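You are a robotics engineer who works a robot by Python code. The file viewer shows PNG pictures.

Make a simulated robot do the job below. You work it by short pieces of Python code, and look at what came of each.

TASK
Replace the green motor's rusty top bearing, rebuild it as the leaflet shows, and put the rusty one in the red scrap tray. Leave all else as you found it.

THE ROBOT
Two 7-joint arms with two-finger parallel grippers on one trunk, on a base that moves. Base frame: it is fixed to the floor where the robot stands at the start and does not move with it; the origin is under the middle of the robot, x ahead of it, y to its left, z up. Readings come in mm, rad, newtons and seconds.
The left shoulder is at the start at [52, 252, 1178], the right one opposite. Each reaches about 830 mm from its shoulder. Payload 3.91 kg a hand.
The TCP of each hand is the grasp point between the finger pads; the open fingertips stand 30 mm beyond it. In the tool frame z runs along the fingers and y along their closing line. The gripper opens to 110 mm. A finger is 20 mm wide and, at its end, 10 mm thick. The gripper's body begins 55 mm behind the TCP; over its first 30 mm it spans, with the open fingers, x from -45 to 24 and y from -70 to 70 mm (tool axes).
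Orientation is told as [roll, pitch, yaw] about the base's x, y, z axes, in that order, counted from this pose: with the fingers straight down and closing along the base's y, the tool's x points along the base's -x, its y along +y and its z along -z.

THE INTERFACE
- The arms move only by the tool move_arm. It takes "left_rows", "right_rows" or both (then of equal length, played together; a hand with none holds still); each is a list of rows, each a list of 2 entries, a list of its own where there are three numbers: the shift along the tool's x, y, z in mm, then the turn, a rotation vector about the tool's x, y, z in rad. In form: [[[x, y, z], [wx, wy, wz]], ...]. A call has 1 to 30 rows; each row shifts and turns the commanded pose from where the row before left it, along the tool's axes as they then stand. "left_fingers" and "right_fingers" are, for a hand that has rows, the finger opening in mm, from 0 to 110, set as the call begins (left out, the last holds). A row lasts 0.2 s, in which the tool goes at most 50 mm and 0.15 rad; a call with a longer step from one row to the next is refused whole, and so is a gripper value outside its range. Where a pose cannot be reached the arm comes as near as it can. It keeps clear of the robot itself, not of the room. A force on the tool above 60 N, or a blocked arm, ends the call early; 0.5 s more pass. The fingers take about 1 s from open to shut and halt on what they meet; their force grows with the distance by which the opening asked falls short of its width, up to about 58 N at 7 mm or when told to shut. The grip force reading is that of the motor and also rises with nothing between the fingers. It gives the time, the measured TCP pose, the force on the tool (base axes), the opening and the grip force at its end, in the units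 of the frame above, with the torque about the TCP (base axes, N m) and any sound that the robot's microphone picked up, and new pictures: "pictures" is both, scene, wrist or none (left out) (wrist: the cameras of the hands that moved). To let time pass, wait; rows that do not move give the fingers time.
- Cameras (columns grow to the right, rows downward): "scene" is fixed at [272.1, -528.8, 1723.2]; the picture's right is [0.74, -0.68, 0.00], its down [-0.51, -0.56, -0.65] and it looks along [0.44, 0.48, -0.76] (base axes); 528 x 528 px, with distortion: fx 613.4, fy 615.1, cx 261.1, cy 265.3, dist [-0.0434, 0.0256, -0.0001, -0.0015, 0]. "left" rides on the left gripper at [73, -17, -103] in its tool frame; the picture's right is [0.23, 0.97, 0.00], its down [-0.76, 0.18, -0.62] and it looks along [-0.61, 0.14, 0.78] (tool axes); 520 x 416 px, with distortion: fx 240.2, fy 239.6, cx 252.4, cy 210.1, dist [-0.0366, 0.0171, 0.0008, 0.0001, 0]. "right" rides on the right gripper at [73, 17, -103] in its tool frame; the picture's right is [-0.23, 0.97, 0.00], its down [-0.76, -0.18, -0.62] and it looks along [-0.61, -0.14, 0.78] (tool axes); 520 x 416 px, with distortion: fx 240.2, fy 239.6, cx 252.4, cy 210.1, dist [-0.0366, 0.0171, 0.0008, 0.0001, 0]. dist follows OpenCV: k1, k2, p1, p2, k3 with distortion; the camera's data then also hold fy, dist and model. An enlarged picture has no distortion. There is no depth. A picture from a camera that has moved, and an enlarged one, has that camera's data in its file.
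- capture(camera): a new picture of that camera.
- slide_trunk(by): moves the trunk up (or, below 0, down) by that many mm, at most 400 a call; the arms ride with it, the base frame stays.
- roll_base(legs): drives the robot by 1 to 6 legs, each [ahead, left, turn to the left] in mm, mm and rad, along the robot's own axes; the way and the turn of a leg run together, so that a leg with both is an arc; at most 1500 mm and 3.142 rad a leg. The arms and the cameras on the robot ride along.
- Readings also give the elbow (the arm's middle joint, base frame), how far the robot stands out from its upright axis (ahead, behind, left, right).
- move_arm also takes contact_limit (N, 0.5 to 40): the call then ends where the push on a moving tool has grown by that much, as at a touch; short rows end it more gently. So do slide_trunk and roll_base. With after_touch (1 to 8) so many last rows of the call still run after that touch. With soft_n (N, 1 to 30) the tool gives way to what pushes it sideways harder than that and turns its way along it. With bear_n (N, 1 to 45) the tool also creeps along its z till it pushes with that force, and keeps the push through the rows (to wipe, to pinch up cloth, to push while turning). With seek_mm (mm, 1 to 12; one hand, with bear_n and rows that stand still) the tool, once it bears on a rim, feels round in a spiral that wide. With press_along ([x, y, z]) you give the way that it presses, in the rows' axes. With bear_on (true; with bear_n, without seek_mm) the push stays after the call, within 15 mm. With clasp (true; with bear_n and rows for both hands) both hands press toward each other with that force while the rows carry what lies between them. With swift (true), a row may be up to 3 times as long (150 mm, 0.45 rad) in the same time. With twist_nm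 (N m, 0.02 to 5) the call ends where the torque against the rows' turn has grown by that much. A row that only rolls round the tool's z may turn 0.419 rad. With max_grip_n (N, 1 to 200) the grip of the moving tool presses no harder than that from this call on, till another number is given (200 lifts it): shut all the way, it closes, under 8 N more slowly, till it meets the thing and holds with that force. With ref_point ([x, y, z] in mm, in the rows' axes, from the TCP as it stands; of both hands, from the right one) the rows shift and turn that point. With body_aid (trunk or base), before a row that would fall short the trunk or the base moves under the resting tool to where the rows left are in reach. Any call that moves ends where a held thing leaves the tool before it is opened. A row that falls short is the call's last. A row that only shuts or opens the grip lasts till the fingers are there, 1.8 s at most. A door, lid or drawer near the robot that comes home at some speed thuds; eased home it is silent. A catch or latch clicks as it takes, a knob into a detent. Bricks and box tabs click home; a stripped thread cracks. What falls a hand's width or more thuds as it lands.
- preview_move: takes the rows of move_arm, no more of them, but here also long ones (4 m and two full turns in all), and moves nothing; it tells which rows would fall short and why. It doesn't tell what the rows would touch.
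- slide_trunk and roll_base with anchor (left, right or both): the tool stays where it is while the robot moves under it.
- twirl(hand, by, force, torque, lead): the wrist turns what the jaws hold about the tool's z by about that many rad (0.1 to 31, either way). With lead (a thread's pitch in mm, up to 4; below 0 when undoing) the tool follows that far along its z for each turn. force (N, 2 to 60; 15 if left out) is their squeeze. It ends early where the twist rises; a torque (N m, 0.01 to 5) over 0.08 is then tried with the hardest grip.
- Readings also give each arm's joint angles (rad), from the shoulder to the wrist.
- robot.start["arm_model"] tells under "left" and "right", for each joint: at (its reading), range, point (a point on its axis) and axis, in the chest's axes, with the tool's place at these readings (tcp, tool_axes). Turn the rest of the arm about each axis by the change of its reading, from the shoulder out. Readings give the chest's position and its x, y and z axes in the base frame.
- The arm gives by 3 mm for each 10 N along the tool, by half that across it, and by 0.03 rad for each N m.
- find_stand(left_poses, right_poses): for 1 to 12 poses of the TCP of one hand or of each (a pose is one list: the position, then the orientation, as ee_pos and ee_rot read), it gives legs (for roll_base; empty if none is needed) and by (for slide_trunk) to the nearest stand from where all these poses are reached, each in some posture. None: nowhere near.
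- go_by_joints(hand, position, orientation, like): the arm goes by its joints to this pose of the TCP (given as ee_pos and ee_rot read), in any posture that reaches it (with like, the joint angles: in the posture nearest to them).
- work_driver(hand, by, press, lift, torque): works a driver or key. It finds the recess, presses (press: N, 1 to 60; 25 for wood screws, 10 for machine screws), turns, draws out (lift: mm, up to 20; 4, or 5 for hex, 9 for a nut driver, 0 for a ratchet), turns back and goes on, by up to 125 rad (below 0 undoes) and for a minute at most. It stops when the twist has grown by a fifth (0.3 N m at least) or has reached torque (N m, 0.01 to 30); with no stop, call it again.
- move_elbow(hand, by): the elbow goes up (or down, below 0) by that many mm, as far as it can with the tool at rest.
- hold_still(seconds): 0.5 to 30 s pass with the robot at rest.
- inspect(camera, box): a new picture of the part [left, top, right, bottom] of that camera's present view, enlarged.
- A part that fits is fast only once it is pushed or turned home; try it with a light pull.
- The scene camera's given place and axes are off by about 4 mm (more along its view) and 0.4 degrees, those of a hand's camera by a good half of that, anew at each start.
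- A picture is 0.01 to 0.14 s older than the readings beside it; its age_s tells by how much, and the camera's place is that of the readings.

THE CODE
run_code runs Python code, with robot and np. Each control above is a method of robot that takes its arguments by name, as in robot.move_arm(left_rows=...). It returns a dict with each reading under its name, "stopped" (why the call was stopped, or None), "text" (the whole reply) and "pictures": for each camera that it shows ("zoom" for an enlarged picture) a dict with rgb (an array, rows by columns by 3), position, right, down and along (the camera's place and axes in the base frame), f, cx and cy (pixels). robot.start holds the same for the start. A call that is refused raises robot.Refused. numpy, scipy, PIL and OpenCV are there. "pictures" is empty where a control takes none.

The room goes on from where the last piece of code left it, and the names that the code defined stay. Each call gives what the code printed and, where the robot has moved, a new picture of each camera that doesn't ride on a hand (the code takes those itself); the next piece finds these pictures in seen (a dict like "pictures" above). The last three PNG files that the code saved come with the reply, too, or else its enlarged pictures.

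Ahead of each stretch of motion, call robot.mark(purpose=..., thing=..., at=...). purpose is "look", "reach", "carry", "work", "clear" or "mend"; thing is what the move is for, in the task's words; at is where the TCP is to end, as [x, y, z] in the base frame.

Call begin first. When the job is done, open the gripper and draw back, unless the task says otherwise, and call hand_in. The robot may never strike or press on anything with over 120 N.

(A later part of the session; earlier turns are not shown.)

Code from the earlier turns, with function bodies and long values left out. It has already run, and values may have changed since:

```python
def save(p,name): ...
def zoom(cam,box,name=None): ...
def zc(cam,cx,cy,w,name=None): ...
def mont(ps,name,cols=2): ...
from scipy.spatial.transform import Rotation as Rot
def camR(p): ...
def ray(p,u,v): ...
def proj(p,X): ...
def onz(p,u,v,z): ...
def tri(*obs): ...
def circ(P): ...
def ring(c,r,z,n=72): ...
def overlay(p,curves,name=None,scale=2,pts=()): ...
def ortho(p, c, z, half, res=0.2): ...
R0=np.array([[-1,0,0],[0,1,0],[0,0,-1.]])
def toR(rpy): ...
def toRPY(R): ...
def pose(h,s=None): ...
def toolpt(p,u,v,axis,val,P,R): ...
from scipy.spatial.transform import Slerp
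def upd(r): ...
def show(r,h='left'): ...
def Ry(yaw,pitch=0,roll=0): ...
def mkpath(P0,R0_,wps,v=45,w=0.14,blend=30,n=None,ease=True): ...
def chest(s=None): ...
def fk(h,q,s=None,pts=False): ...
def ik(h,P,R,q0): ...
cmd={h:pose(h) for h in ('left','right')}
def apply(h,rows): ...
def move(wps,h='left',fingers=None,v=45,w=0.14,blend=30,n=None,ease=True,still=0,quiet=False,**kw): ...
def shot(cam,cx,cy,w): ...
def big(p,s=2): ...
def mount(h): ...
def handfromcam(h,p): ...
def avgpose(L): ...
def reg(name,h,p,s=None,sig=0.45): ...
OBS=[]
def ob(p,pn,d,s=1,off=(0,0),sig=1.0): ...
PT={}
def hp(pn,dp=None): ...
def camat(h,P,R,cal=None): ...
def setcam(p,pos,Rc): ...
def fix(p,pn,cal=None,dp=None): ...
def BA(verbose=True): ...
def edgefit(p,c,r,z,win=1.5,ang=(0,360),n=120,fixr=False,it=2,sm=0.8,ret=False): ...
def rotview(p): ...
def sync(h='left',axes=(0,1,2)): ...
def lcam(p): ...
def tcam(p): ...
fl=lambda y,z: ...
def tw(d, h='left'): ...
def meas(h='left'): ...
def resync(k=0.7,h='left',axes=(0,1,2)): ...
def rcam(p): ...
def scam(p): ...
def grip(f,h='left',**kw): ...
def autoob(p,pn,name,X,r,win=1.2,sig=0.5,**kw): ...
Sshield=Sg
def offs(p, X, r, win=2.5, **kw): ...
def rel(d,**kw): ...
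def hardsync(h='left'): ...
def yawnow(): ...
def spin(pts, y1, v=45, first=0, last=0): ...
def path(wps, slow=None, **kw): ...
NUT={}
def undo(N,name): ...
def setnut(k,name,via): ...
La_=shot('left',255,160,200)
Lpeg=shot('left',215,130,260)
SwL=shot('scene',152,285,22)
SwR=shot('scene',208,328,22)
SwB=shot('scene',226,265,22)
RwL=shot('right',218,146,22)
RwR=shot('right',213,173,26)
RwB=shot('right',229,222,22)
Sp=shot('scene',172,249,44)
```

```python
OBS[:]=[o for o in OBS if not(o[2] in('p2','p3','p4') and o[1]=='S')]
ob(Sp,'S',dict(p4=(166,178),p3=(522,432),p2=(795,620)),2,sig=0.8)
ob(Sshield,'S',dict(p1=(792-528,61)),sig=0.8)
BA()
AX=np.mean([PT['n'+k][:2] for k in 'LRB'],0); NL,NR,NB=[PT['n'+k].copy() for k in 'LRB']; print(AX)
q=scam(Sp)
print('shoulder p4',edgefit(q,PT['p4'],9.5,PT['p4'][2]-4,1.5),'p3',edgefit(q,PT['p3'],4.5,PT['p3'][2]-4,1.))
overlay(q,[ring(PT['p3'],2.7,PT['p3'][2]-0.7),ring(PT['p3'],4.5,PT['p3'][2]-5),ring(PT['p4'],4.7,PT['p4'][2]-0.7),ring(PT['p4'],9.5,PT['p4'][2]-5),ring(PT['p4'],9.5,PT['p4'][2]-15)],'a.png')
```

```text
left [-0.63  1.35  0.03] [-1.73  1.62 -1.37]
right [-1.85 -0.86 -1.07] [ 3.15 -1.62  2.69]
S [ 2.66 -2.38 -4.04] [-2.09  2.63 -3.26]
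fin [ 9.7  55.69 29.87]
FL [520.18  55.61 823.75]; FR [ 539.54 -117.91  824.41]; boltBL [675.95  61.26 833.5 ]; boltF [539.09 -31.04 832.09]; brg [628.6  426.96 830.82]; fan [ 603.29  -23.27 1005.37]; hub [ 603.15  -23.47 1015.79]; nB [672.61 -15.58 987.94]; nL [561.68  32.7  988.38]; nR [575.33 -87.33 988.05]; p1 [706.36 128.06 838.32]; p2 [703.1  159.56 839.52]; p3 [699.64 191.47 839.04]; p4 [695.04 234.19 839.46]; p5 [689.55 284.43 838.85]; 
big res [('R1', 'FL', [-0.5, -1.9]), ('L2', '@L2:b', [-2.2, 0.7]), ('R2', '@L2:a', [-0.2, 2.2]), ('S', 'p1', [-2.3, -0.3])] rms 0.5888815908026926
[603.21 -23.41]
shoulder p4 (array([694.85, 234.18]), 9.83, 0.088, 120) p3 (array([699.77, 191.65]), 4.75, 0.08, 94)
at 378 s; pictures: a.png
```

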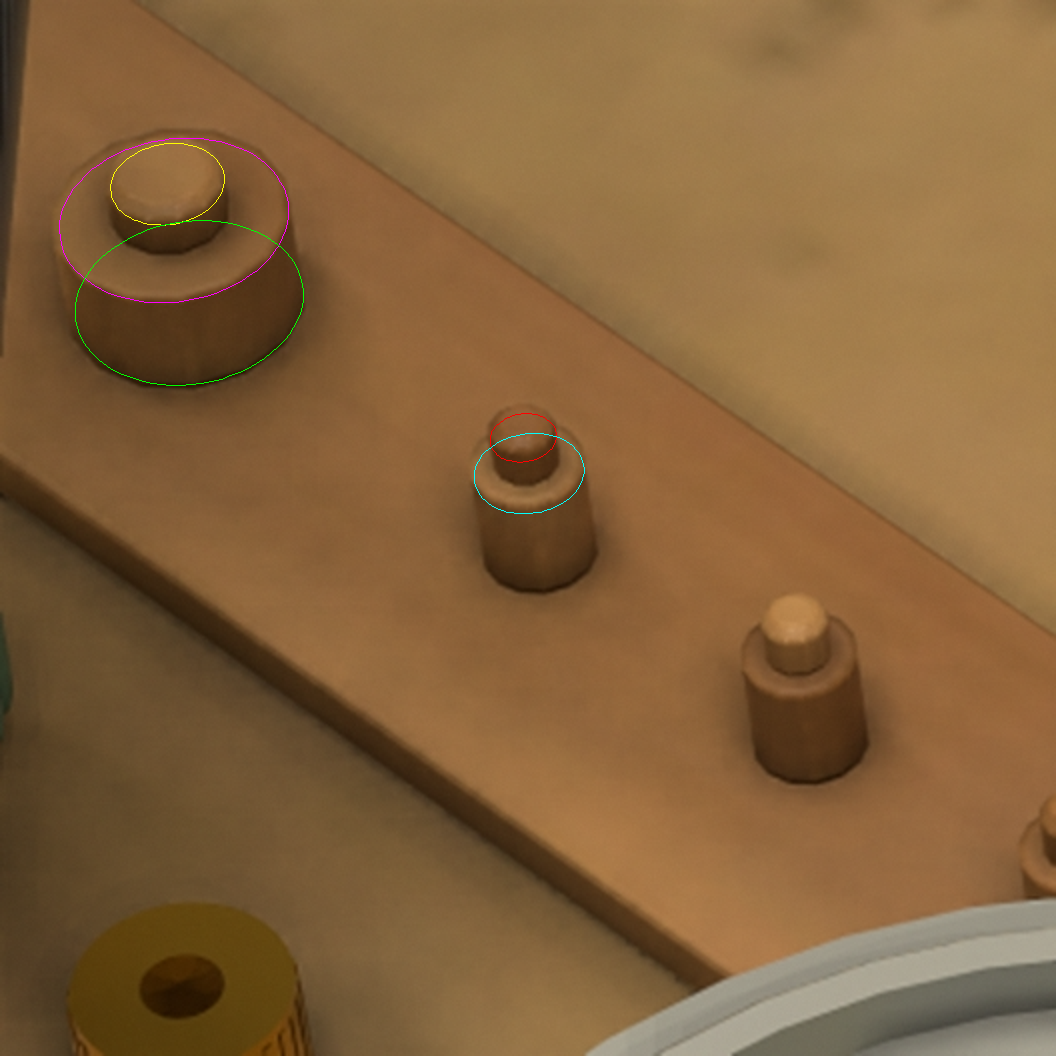

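```python
def tilted(yaw,theta,t=0.013):
    inn=np.array([-np.cos(np.radians(theta)),-np.sin(np.radians(theta)),0])
    ax=np.cross([0,0,1],inn)   # turning about this lowers the inner side
    return Rot.from_rotvec(ax*t).as_matrix()@Ry(yaw)
def tcp(tip,R): return np.array(tip,float)-30*R[:,2]
TH={'L':126.5,'R':246.5,'B':6.5}
robot.mark(purpose='clear',thing='rear thumb nut',at=(NUT['B']+[0,0,40]).tolist())
grip(28)
Rw=tilted(96,TH['L']); print(Rw@R0.T)
robot.mark(purpose='reach',thing='left washer',at=[*NL[:2],1004])
p=cmd['left'][0].copy()
r=move([(p+[0,0,22],None)],v=12)
r=path([(p+[0,0,60],None),(p+[-20,-40,190],Ry(115)),([*NL[:2],1052],Rw),(tcp([*NL[:2],997],Rw),Rw)],slow=tcp([*NL[:2],982],Rw),blend=40,fingers=21)
Lg=shot('left',250,160,70); Rg=shot('right',222,146,36); Sg=shot('scene',152,283,30)
X1,X2=offs(Lg,[*NL[:2],976],8,win=0.8)
mont([Lg,rotview(Rg),Sg],'a.png',3)
```

```text
t 378.7 stop: None | pos [641.4, 203.6, 854.0] rot [-0.002, -0.003, 2.46] F [0.3, -0.7, -0.9] M [0.0, 0.01, 0.01] open 27.9 grip 0.1
   > left joints allow a turn about the tool's z of: [3.316, -2.618]
[[-0.1  -0.99  0.01]
 [ 0.99 -0.1  -0.01]
 [ 0.01  0.01  1.  ]]
t 379.8 stop: None | pos [642.5, 203.4, 876.7] rot [-0.002, -0.002, 2.46] F [-0.7, -1.1, -0.2] M [-0.01, 0.01, -0.02] open 27.9 grip 0.0
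   > left joints allow a turn about the tool's z of: [3.316, -2.618]
   cmd [641.78 203.07 876.47] [  0.   0. 141.] read-cmd [0.72 0.33 0.23]
t 382.8 stop: None | pos [560.9, 32.7, 1011.9] rot [0.003, -0.014, 1.675] F [0.4, 0.5, 0.3] M [0.0, 0.03, 0.02] open 20.7 grip 0.1
   > left joints allow a turn about the tool's z of: [3.142, -2.793]
   cmd [ 561.91   32.38 1012.  ] [ 0.38 -0.64 96.  ] read-cmd [-1.01  0.32 -0.1 ] elbow [560.2, 335.8, 1159.9] rows 14
   expect [ 0.44  0.04 -5.3 ] seen [-0.54 -0.88 -5.3 ] r 8.01 by size [-0.63 -0.9  -5.13] 0.135 106 hand [ 561.95   31.79 1011.29] [ 0.21 -0.79 95.97]
at 383 s; pictures: scene, a.png
```

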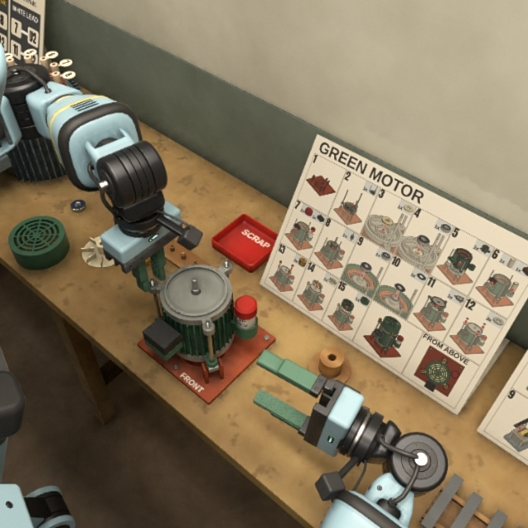

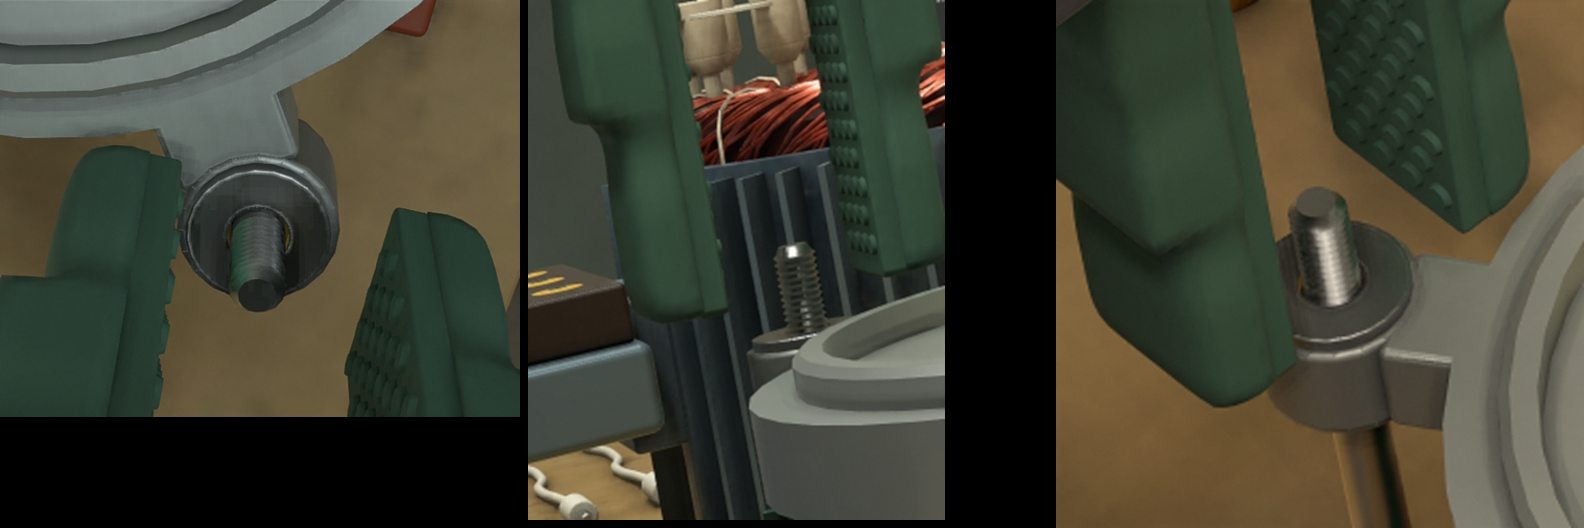

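```python
def touch(lat,depth,step=1.0,lim=2.5,**kw):
    p=cmd['left'][0]+tw((lat[0],lat[1],0)); p[2]=cmd['left'][0][2]
    r=move([(p-[0,0,min(1.5,depth/3)],None),(p-[0,0,depth],None)],v=step,blend=0.1,ease=False,contact_limit=lim,**kw)
    if r['stopped']: sync(axes=(2,)); resync(1.0,axes=(2,))
    return r
r=touch((-0.4,-0.7),11)
r2=upd(robot.hold_still(seconds=0.5)); print(r2['left_ft_force'],r2.get('left_mean force'))
Lg=shot('left',250,160,70); Rg=shot('right',218,146,30); Sg=shot('scene',152,283,24)
X1,X2=offs(Lg,[*NL[:2],976],8,win=0.8)
mont([Lg,rotview(Rg),Sg],'a.png',3)
```

```text
t 385.8 stop: stopped in row 12 (left hand): the force on the tool changed by as much as was asked; the commanded pose now lies on the row's line, as far along as the tool got | pos [563.8, 32.0, 1004.5] rot [0.001, -0.014, 1.675] F [0.0, -0.5, -0.8] M [-0.03, 0.03, -0.01] open 20.7 grip 0.1
   > left joints allow a turn about the tool's z of: [3.142, -2.793]
   > stopped in row 12 (left hand): the force on the tool changed by as much as was asked; the commanded pose now lies on the row's line, as far along as the tool got
   cmd [ 562.65   32.06 1001.  ] [ 0.38 -0.64 96.  ] read-cmd [ 1.15 -0.06  3.5 ]
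   resync [ 563.99   31.49 1004.32] -> [ 562.65   32.06 1004.32]
[-0.4, -0.9, -0.4] [-0.06, -0.4, 0.27]
   expect [1.   2.08 1.66] seen [0.07 0.98 1.66] r 8.17 by size [-1.43  0.63  4.39] 0.236 73 hand [ 563.98   31.54 1004.32] [ 0.18 -0.78 95.96]
at 386 s; pictures: scene, a.png
```

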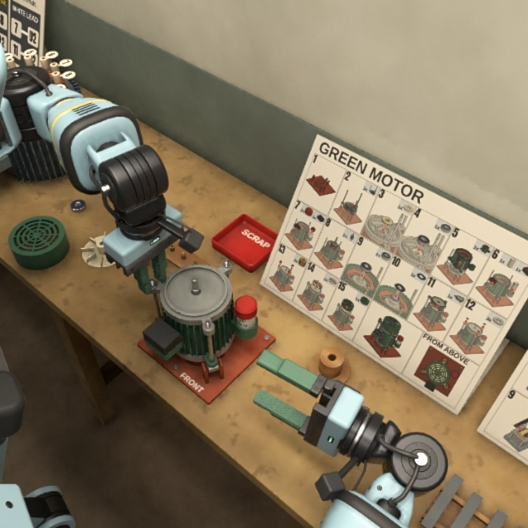

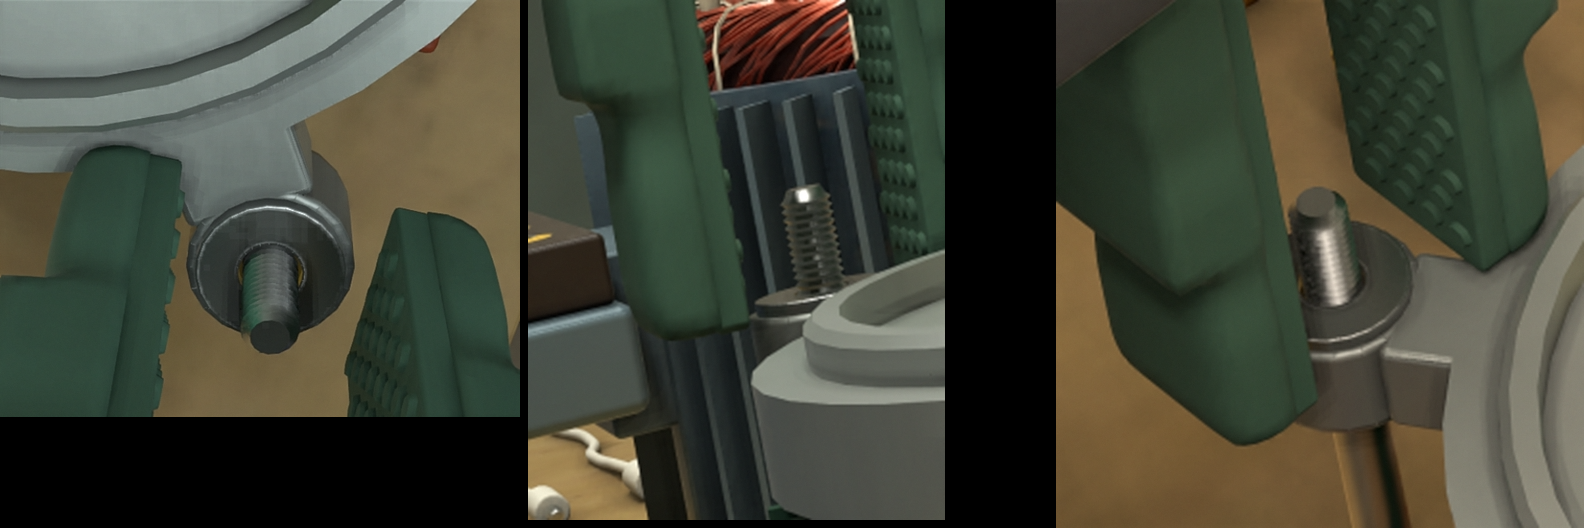

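```python
r=rel((0,0.7,0),n=1,fingers=0,max_grip_n=8,still=5)
Lg=shot('left',250,160,70); Rg=shot('right',218,146,30); Sg=shot('scene',152,283,24)
X1,X2=offs(Lg,[*NL[:2],976],8,win=0.8); print(r.get('left_mean force'))
mont([Lg,rotview(Rg),Sg],'a.png',3)
```

```text
t 388.0 stop: None | pos [563.4, 31.8, 1004.4] rot [0.004, -0.012, 1.675] F [0.3, 0.5, 2.9] M [-0.02, -0.03, 0.02] open 14.2 grip 11.0
   > left joints allow a turn about the tool's z of: [3.142, -2.793]
   cmd [ 561.95   31.98 1004.32] [ 0.38 -0.64 96.  ] read-cmd [ 1.45 -0.18  0.08]
   expect [1.25 1.72 1.75] seen [0.86 1.55 1.75] r 7.98 by size [1.05 1.59 1.42] 0.351 87 hand [ 563.64   31.3  1004.23] [ 0.16 -0.7  95.97]
[-0.33, 0.27, 2.96]
at 388 s; pictures: scene, a.png
```

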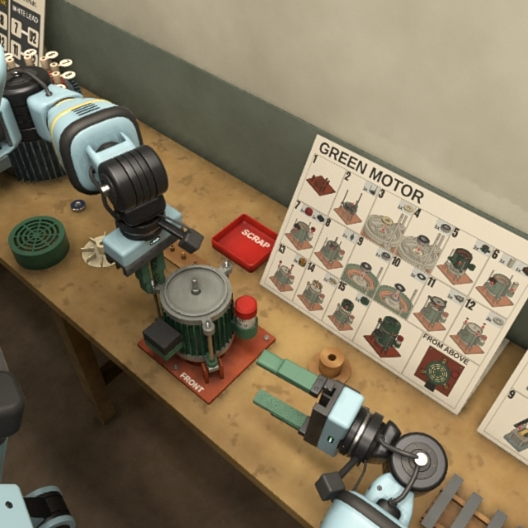

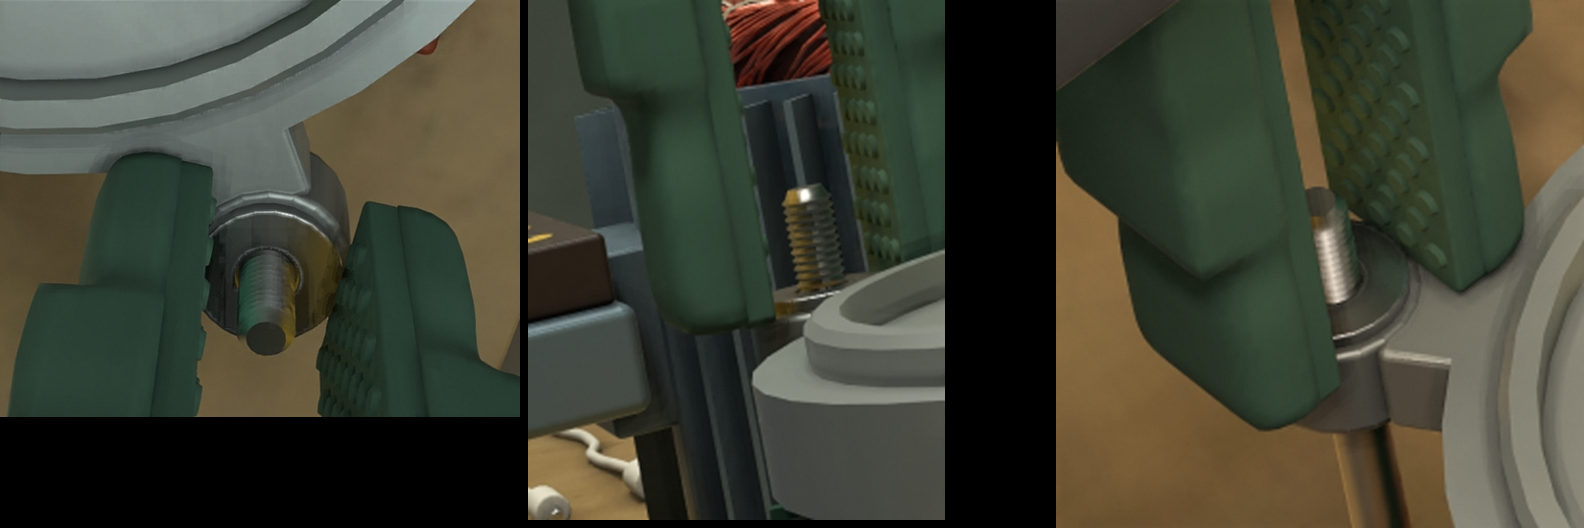

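```python
robot.mark(purpose='carry',thing='left washer',at=[*PT['p1'][:2],866])
r=move([(cmd['left'][0]+[0,0,18],None)],v=2.5,contact_limit=8)
Lg=shot('left',250,160,70); Rg=shot('right',228,146,36); Sg=shot('scene',150,278,30)
mont([Lg,rotview(Rg),Sg],'a.png',3)
```

```text
t 390.4 stop: None | pos [561.5, 31.1, 1022.3] rot [0.006, -0.015, 1.676] F [0.6, 0.0, -0.1] M [0.0, -0.03, 0.02] open 14.2 grip 10.3
   > left joints allow a turn about the tool's z of: [3.142, -2.793]
   cmd [ 561.95   31.98 1022.32] [ 0.38 -0.64 96.  ] read-cmd [-0.45 -0.88 -0.02]
at 390 s; pictures: scene, a.png
```

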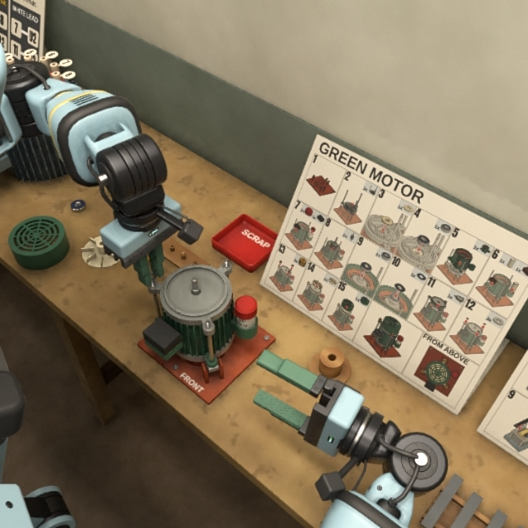

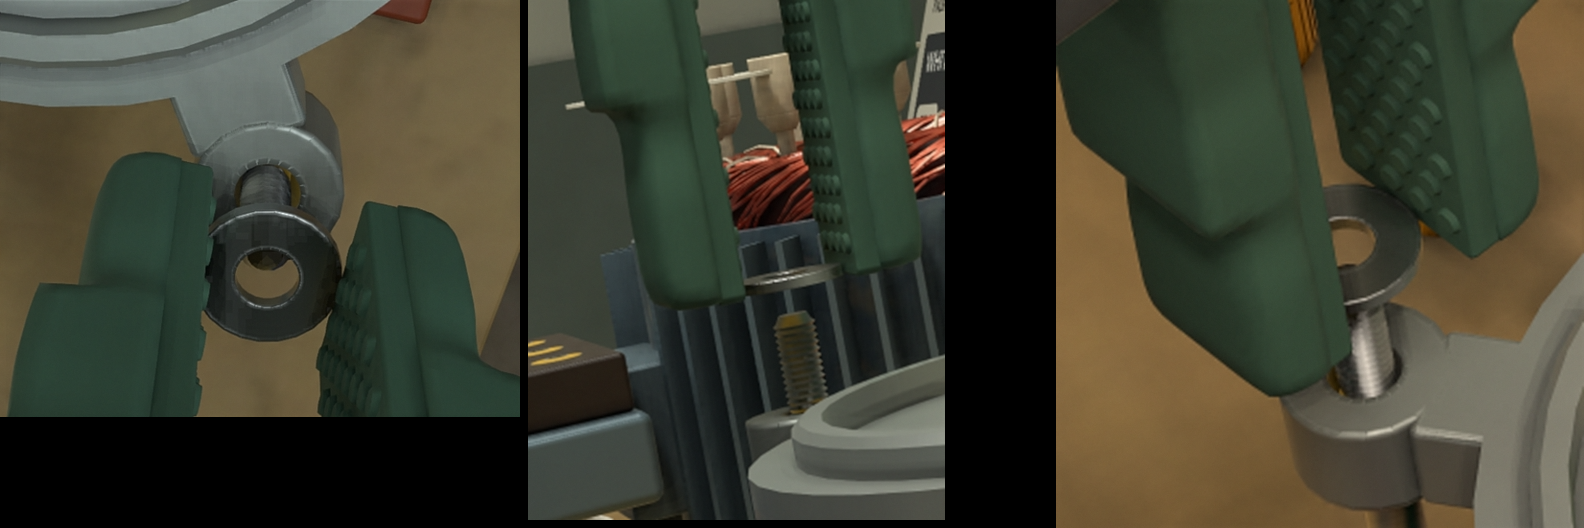

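```python
t=tcam(Lg); Wc=onz(t,268,278,1.5); print(Wc,edgefit(t,Wc,3.4,1.5,0.6),edgefit(t,Wc,7.8,1.5,0.6,ang=(-40,40)))
def over(XY,held,R):   # TCP xy that puts the held thing's centre over XY
    return np.array(XY[:2])-(R@R0.T@np.array([held[0],held[1],0]))[:2]
Rp_=Ry(96); xy=over(PT['p1'],Wc,Rp_)
p=cmd['left'][0].copy()
r=path([(p+[0,0,16],None),([660,115,1025],Rp_),([*xy,930],None),([*xy,890],None)],slow=[*xy,875],blend=40,v=35)
Lg=shot('left',250,155,70); Sg=shot('scene',184,252,30)
mont([Lg,Sg],'a.png'); print(lcam(Lg)['hand'][0],proj(lcam(Lg),PT['p1']))
```

```text
[0.25 0.22 1.5 ] (array([0.34, 0.24]), 3.56, 0.069, 113) (array([0.13, 0.04]), 7.98, 0.018, 120)
t 393.6 stop: None | pos [706.4, 128.2, 874.6] rot [-0.002, 0.0, 1.675] F [0.1, 0.1, 0.1] M [0.01, -0.01, 0.0] open 14.2 grip 10.3
   > left joints allow a turn about the tool's z of: [2.618, -3.491]
   cmd [706.61 127.83 875.  ] [ 0.  0. 96.] read-cmd [-0.21  0.37 -0.4 ] elbow [532.6, 380.0, 1103.7] rows 15
[707.57 127.7  873.81] [[277.16 279.8 ]]
at 394 s; pictures: scene, a.png
```

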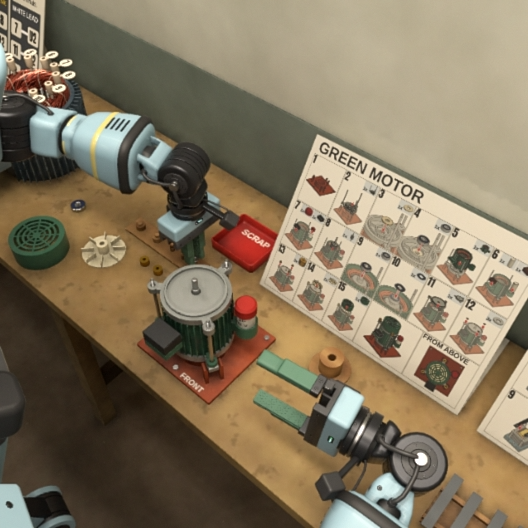

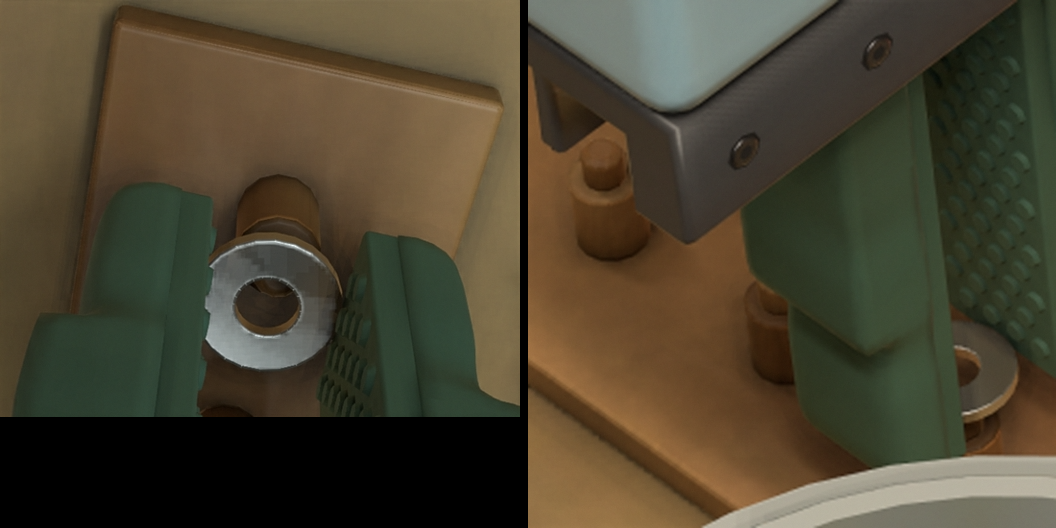

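```python
def pegoff(Lg,tipz,view=True,rb=4.75):
    t=tcam(Lg)
    a=edgefit(t,(0,0),rb,824.3-tipz,2.0,ang=(110,250),fixr=True,it=3); print('foot',a)
    b=edgefit(t,a[0],rb,835-tipz,0.8,ang=(140,220),fixr=True,it=3); print('shoulder',b)
    if view: overlay(t,[ring(a[0],rb,824.3-tipz),ring(a[0],rb,835-tipz),ring(a[0],2.75,838.3-tipz)],'a.png')
    return a[0]
Lz=shot('left',250,157,40); c=pegoff(Lz,844.2); print(c-Wc[:2])
```

```text
foot (array([-0.53,  1.13]), 4.75, 0.003, 120)
shoulder (array([-0.37,  1.15]), 4.75, 0.027, 120)
[-0.78  0.91]
at 394 s; pictures: a.png
```

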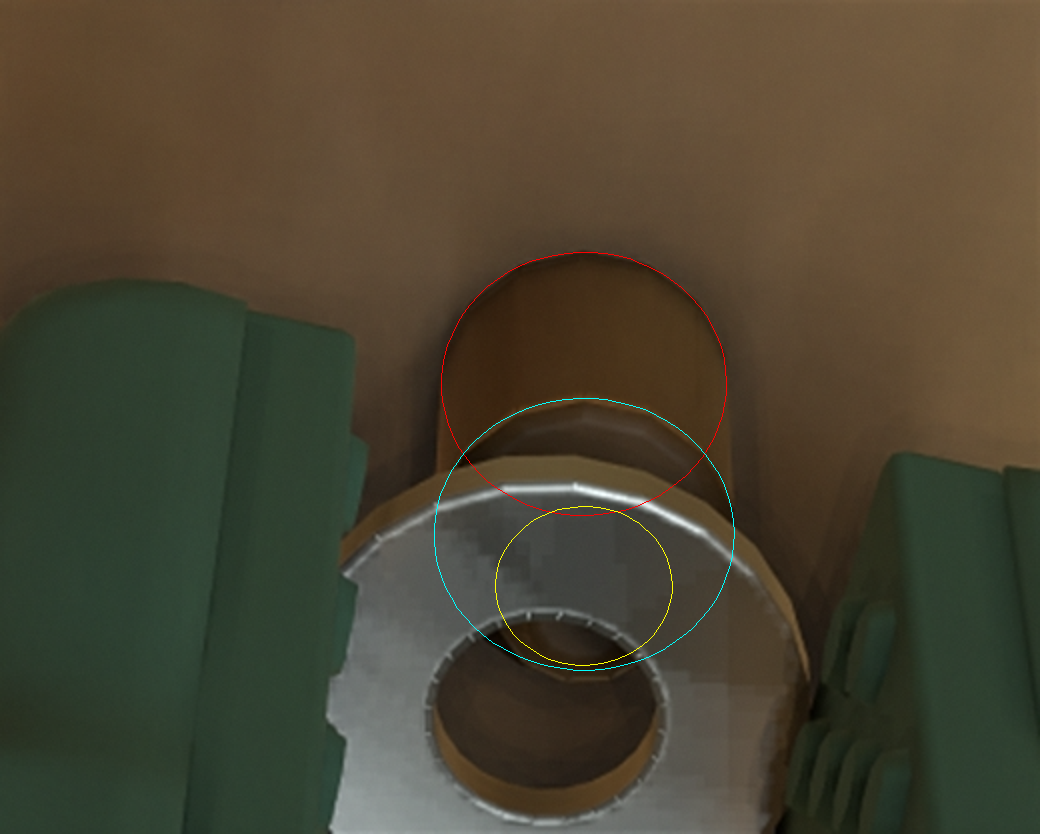

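```python
r=touch((-0.4,0.7),7.6,step=1.3,lim=3)
Lg=shot('left',250,157,50); Sg=shot('scene',184,254,24)
mont([Lg,Sg],'a.png'); print(lcam(Lg)['hand'][0])
```

```text
t 395.4 stop: None | pos [707.1, 128.3, 866.9] rot [-0.002, 0.0, 1.675] F [0.5, -0.7, -0.3] M [-0.03, -0.01, 0.02] open 14.2 grip 10.8
   > left joints allow a turn about the tool's z of: [2.618, -3.491]
   cmd [705.95 127.36 867.4 ] [ 0.  0. 96.] read-cmd [ 1.15  0.94 -0.5 ]
[707.5  126.84 867.01]
at 395 s; pictures: scene, a.png
```

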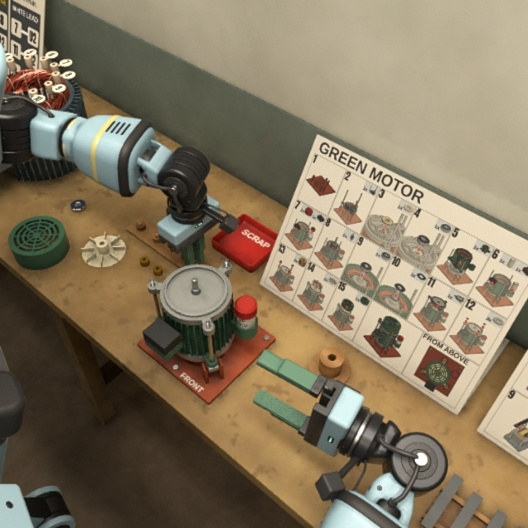

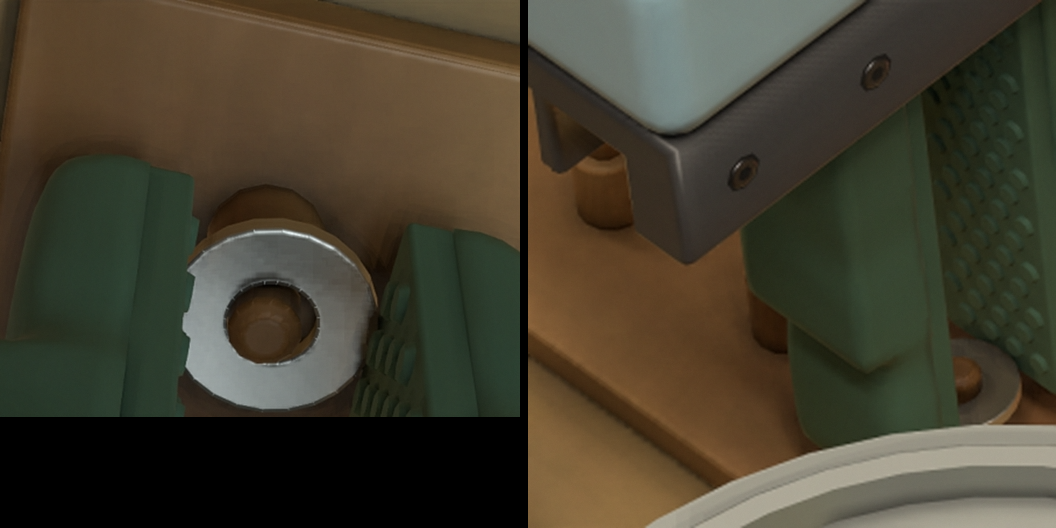

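```python
r=rel((0,-0.2,-1.4),n=1)
robot.mark(purpose='clear',thing='left washer',at=(cmd['left'][0]+[0,0,30]).tolist())
grip(22)
La_=shot('left',250,157,50)
def towasher(k,yaw,name,via):
    N=PT['n'+k]; Rw=tilted(yaw,TH[k]); robot.mark(purpose='reach',thing=name,at=[*N[:2],1004])
    p=cmd['left'][0].copy()
    move([(p+[0,0,14],None)],v=8)
    Rm=Slerp([0,1],Rot.from_matrix([cmd['left'][1],Rw]))(0.5).as_matrix()
    path([(p+[0,0,60],None),(via,Rm),([*N[:2],1056],Rw),(tcp([*N[:2],997],Rw),Rw)],slow=tcp([*N[:2],981],Rw),blend=40,fingers=21)
    return shot('left',250,160,70)
Lg=towasher('R',96,'right washer',[680,90,1056])
Rg=shot('right',217,173,40); Sg=shot('scene',208,326,30)
def washoff(Lg,z):
    t=tcam(Lg); a=edgefit(t,(0,0),7.9,z,2.0,fixr=True,it=3); b=edgefit(t,a[0],7.9,z,0.5); print('washer',a,b,'hand',lcam(Lg)['hand'][0],np.degrees(toRPY(lcam(Lg)['hand'][1])))
    return a[0],overlay(t,[ring(a[0],7.9,z),ring(a[0],2,z+11),ring(a[0],3.4,z)],scale=1)
c,ov=washoff(Lg,976-(lcam(Lg)['hand'][0][2]-30))
mont([La_,ov,rotview(Rg),Sg],'a.png',2)
```

```text
t 395.9 stop: None | pos [706.5, 128.3, 866.4] rot [-0.002, 0.0, 1.675] F [0.5, 0.2, 2.1] M [0.0, -0.05, -0.02] open 14.2 grip 10.6
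   > left joints allow a turn about the tool's z of: [2.618, -3.491]
   cmd [706.15 127.38 866.  ] [ 0.  0. 96.] read-cmd [0.35 0.92 0.4 ]
t 396.5 stop: None | pos [707.6, 128.2, 864.3] rot [-0.002, 0.0, 1.675] F [-0.5, 0.7, -0.1] M [0.0, -0.03, -0.03] open 22.4 grip 0.0
   > left joints allow a turn about the tool's z of: [2.618, -3.491]
t 397.6 stop: None | pos [706.0, 126.9, 881.0] rot [-0.003, 0.0, 1.675] F [-1.3, -0.3, 0.2] M [0.01, 0.0, -0.01] open 22.4 grip 0.1
   > left joints allow a turn about the tool's z of: [2.618, -3.491]
   cmd [706.15 127.38 880.  ] [ 0.  0. 96.] read-cmd [-0.15 -0.48  1.  ]
t 401.1 stop: None | pos [575.2, -87.0, 1010.7] rot [0.004, 0.01, 1.676] F [0.2, -0.4, 0.0] M [0.02, 0.01, 0.01] open 20.7 grip 0.1
   > left joints allow a turn about the tool's z of: [3.142, -2.793]
   cmd [ 575.49  -86.97 1011.  ] [ 0.37  0.65 96.  ] read-cmd [-0.29 -0.03 -0.3 ] elbow [583.2, 220.7, 1161.5] rows 17
washer (array([ 0.19, -0.48]), 7.9, 0.324, 116) (array([ 0.13, -0.59]), 7.81, 0.07, 92) hand [ 575.39  -87.69 1010.58] [ 0.2   0.56 96.  ]
at 401 s; pictures: scene, a.png
```

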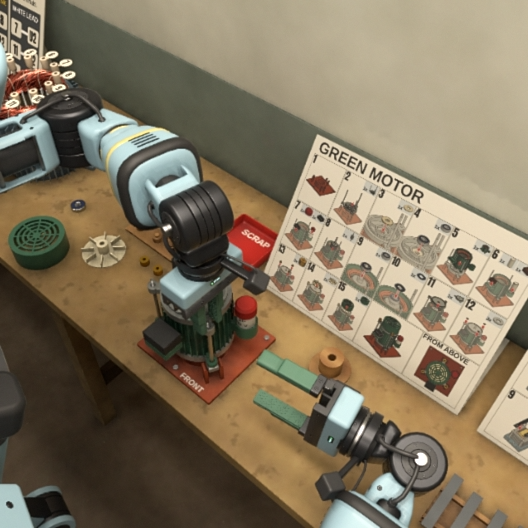

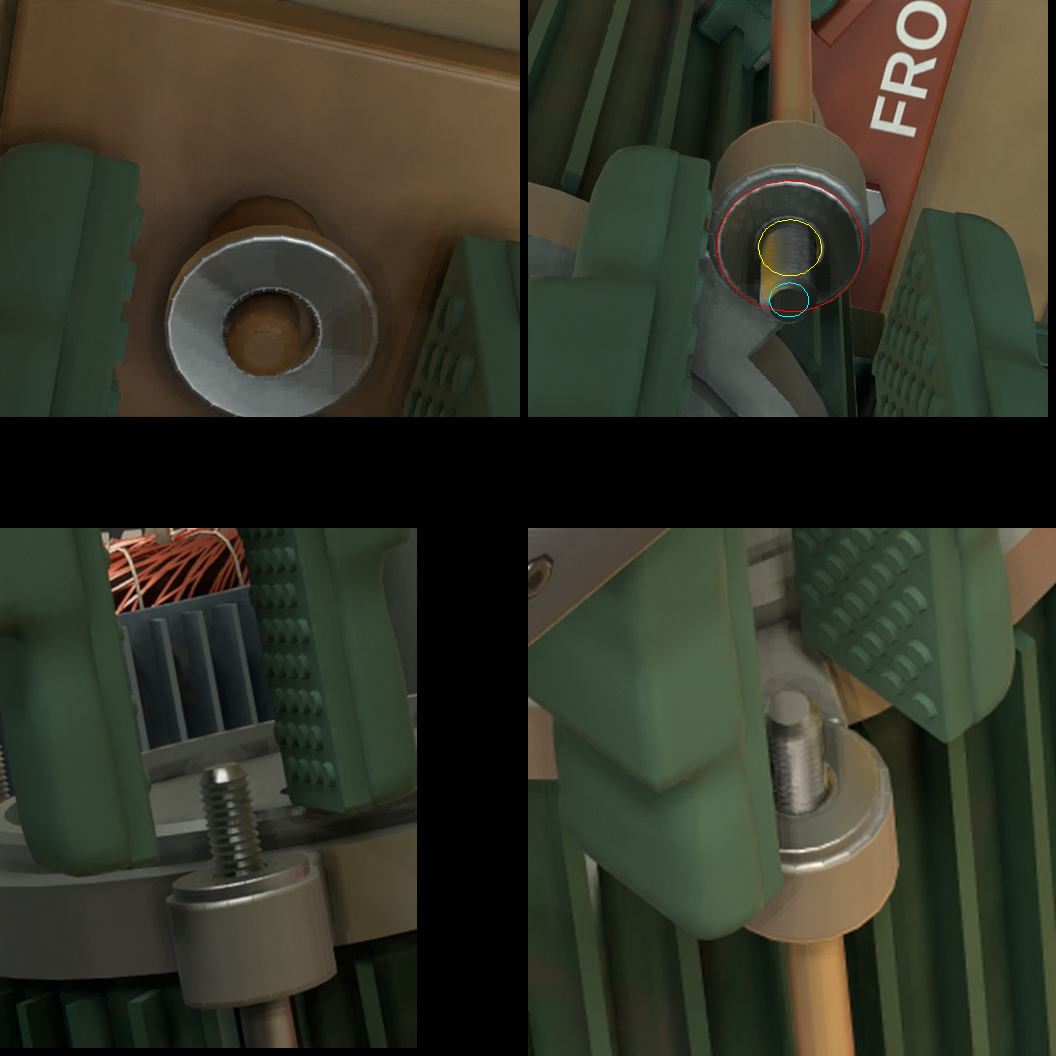

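```python
r=touch((0.1,-0.2),10)
Lg=shot('left',250,160,70); Rg=shot('right',213,173,36); Sg=shot('scene',208,328,24)
c,ov=washoff(Lg,1.5)
mont([ov,rotview(Rg),Sg],'a.png',3)
```

```text
t 403.7 stop: stopped in row 10 (left hand): the force on the tool changed by as much as was asked; the commanded pose now lies on the row's line, as far along as the tool got | pos [576.1, -88.1, 1004.9] rot [0.004, 0.01, 1.676] F [0.0, 0.6, 0.0] M [0.01, 0.01, 0.0] open 20.7 grip 0.1
   > left joints allow a turn about the tool's z of: [3.142, -2.793]
   > stopped in row 10 (left hand): the force on the tool changed by as much as was asked; the commanded pose now lies on the row's line, as far along as the tool got
   cmd [ 575.68  -86.85 1001.  ] [ 0.37  0.65 96.  ] read-cmd [ 0.42 -1.25  3.9 ]
   resync [ 576.63  -88.85 1004.28] -> [ 575.68  -86.85 1004.28]
washer (array([-0.2 ,  0.25]), 7.9, 0.243, 115) (array([-0.2 ,  0.22]), 7.86, 0.137, 105) hand [ 576.63  -88.85 1004.28] [ 0.17  0.59 96.02]
at 404 s; pictures: scene, a.png
```

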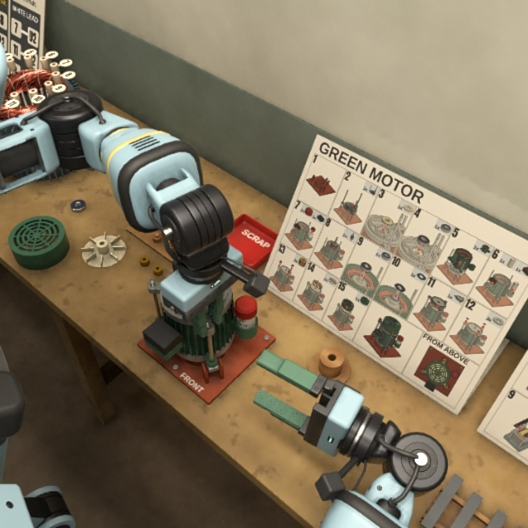

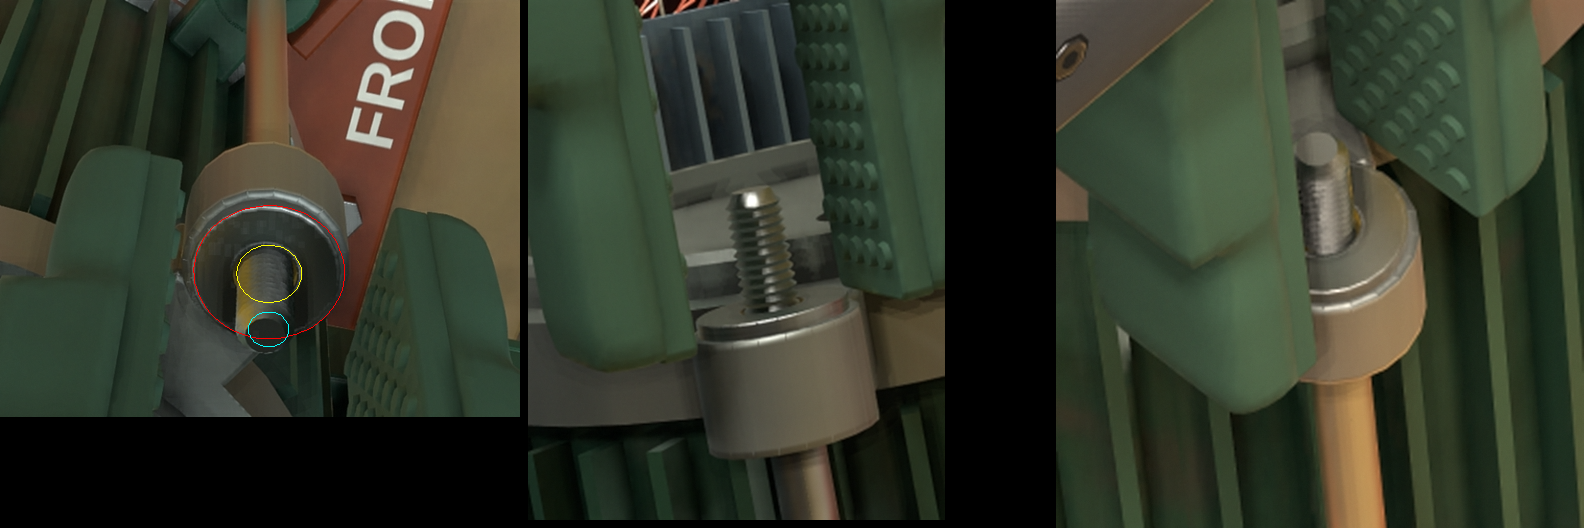

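```python
def pinchlift(name,peg):
    r=grip(0,max_grip_n=8)
    if not 13<r['left_opening']<16.5: return None
    robot.mark(purpose='carry',thing=name,at=[*PT[peg][:2],866])
    return move([(cmd['left'][0]+[0,0,18],None)],v=2.5,contact_limit=8)
r=pinchlift('right washer','p2')
Lg=shot('left',250,160,70); Rg=shot('right',225,171,44)
c,ov=washoff(Lg,1.5)
mont([ov,rotview(Rg)],'a.png',2)
```

```text
t 404.4 stop: None | pos [576.1, -88.0, 1004.9] rot [0.004, 0.01, 1.676] F [-0.2, -0.6, 0.3] M [0.03, -0.01, 0.05] open 14.1 grip 17.0
   > left joints allow a turn about the tool's z of: [3.142, -2.793]
t 406.8 stop: None | pos [575.6, -87.5, 1023.2] rot [0.004, 0.01, 1.676] F [-0.2, 0.0, 0.4] M [0.04, -0.02, 0.0] open 14.6 grip 7.5
   > left joints allow a turn about the tool's z of: [3.142, -2.793]
   cmd [ 575.68  -86.85 1022.28] [ 0.37  0.65 96.  ] read-cmd [-0.08 -0.65  0.92]
washer (array([1.19, 0.46]), 7.9, 0.215, 119) (array([1.15, 0.44]), 7.85, 0.083, 95) hand [ 576.12  -87.57 1023.11] [ 0.19  0.58 96.01]
at 407 s; pictures: scene, a.png
```

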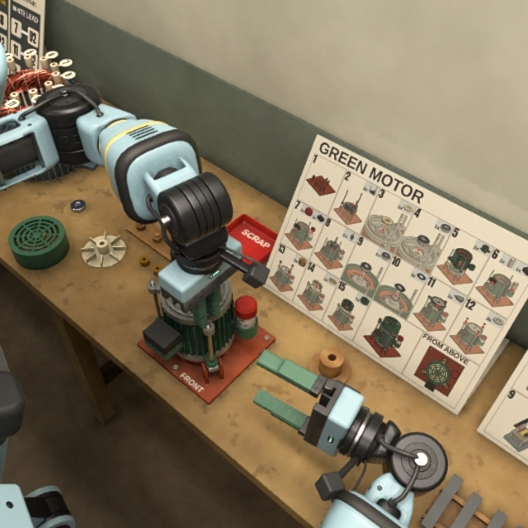

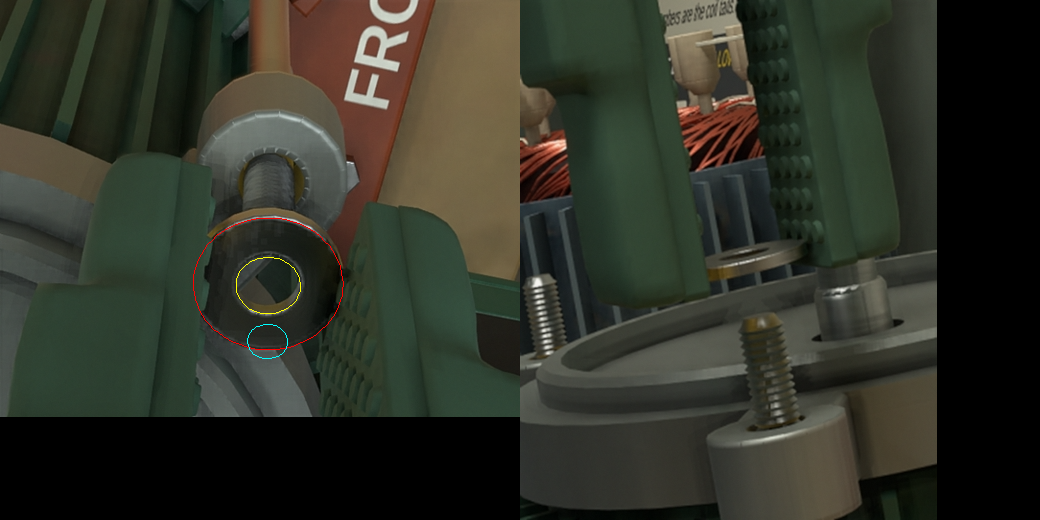

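```python
Wc=np.array([1.0,0.35]); xy=over(PT['p2'],Wc,Rp_)
p=cmd['left'][0].copy()
r=path([(p+[0,0,32],None),([680,120,1045],Rp_),([*xy,930],None),([*xy,890],None)],slow=[*xy,875],blend=40,v=35)
Lg=shot('left',250,157,40); tz=lcam(Lg)['hand'][0][2]-30
Wc,ov=washoff(Lg,1.5); c=pegoff(Lg,tz); print(c-Wc)
```

```text
t 410.9 stop: None | pos [704.7, 159.1, 874.9] rot [-0.003, -0.005, 1.674] F [0.3, 0.7, 1.1] M [-0.03, -0.01, 0.05] open 14.6 grip 7.0
   > left joints allow a turn about the tool's z of: [2.443, -3.491]
   cmd [703.56 158.6  875.  ] [ 0.  0. 96.] read-cmd [ 1.14  0.5  -0.1 ] elbow [519.9, 404.0, 1104.0] rows 20
washer (array([1.  , 0.71]), 7.9, 0.221, 72) (array([1.13, 0.58]), 8.02, 0.088, 49) hand [705.34 158.73 874.91] [-0.16 -0.25 95.92]
foot (array([0.41, 1.42]), 4.75, 0.006, 120)
shoulder (array([0.63, 1.42]), 4.75, 0.026, 120)
[-0.59  0.71]
at 411 s; pictures: scene, a.png
```

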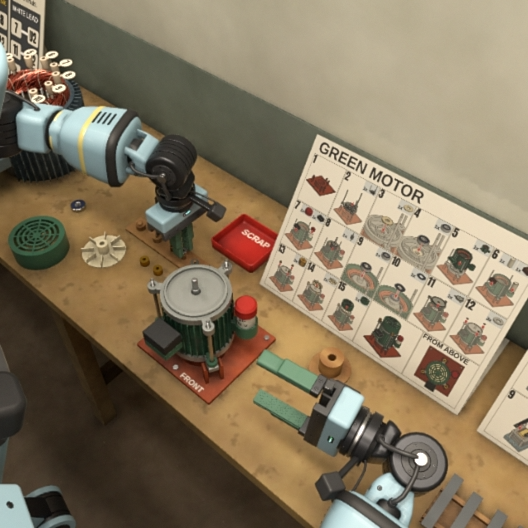

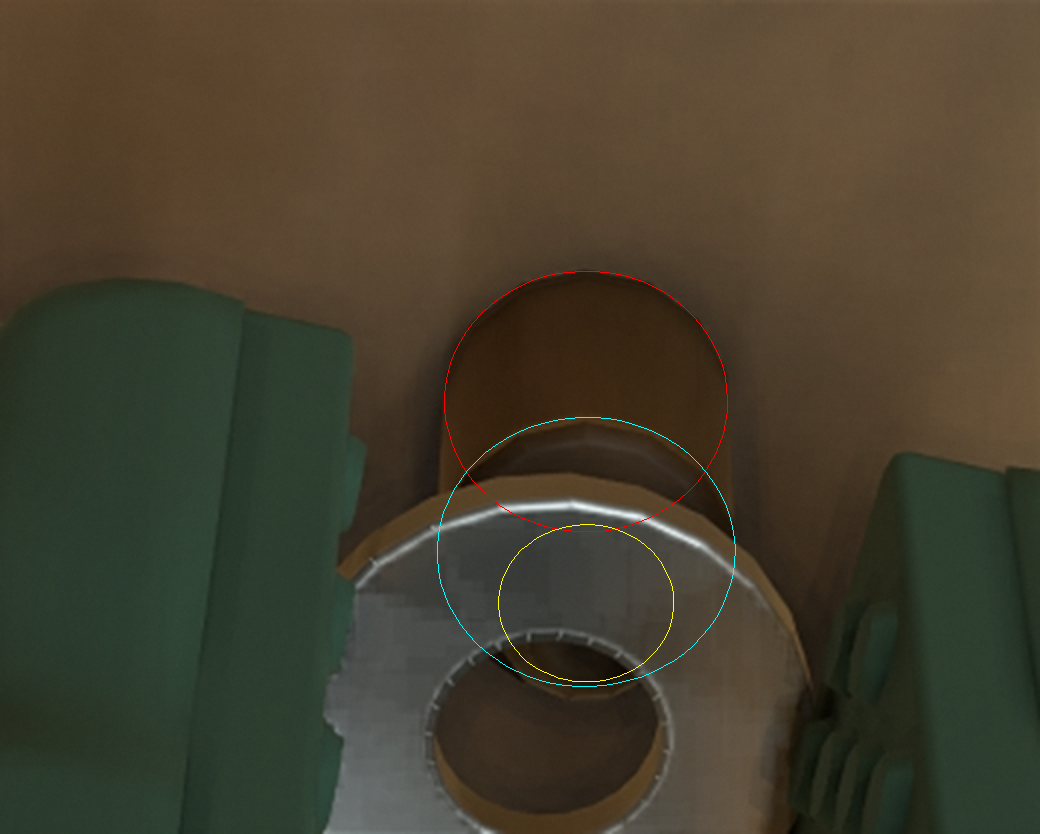

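```python
r=touch((-0.2,0.4),9.0,step=1.3,lim=3)
Lg=shot('left',250,162,50); Sg=shot('scene',172,249,24)
mont([Lg,Sg],'a.png'); print(lcam(Lg)['hand'][0])
```

```text
t 412.6 stop: None | pos [704.1, 159.6, 865.5] rot [-0.003, -0.003, 1.674] F [0.3, 0.6, -1.2] M [-0.04, -0.02, -0.01] open 14.6 grip 7.2
   > left joints allow a turn about the tool's z of: [2.443, -3.491]
   cmd [703.18 158.36 866.  ] [ 0.  0. 96.] read-cmd [ 0.92  1.24 -0.5 ]
[703.74 159.14 865.5 ]
at 413 s; pictures: scene, a.png
```

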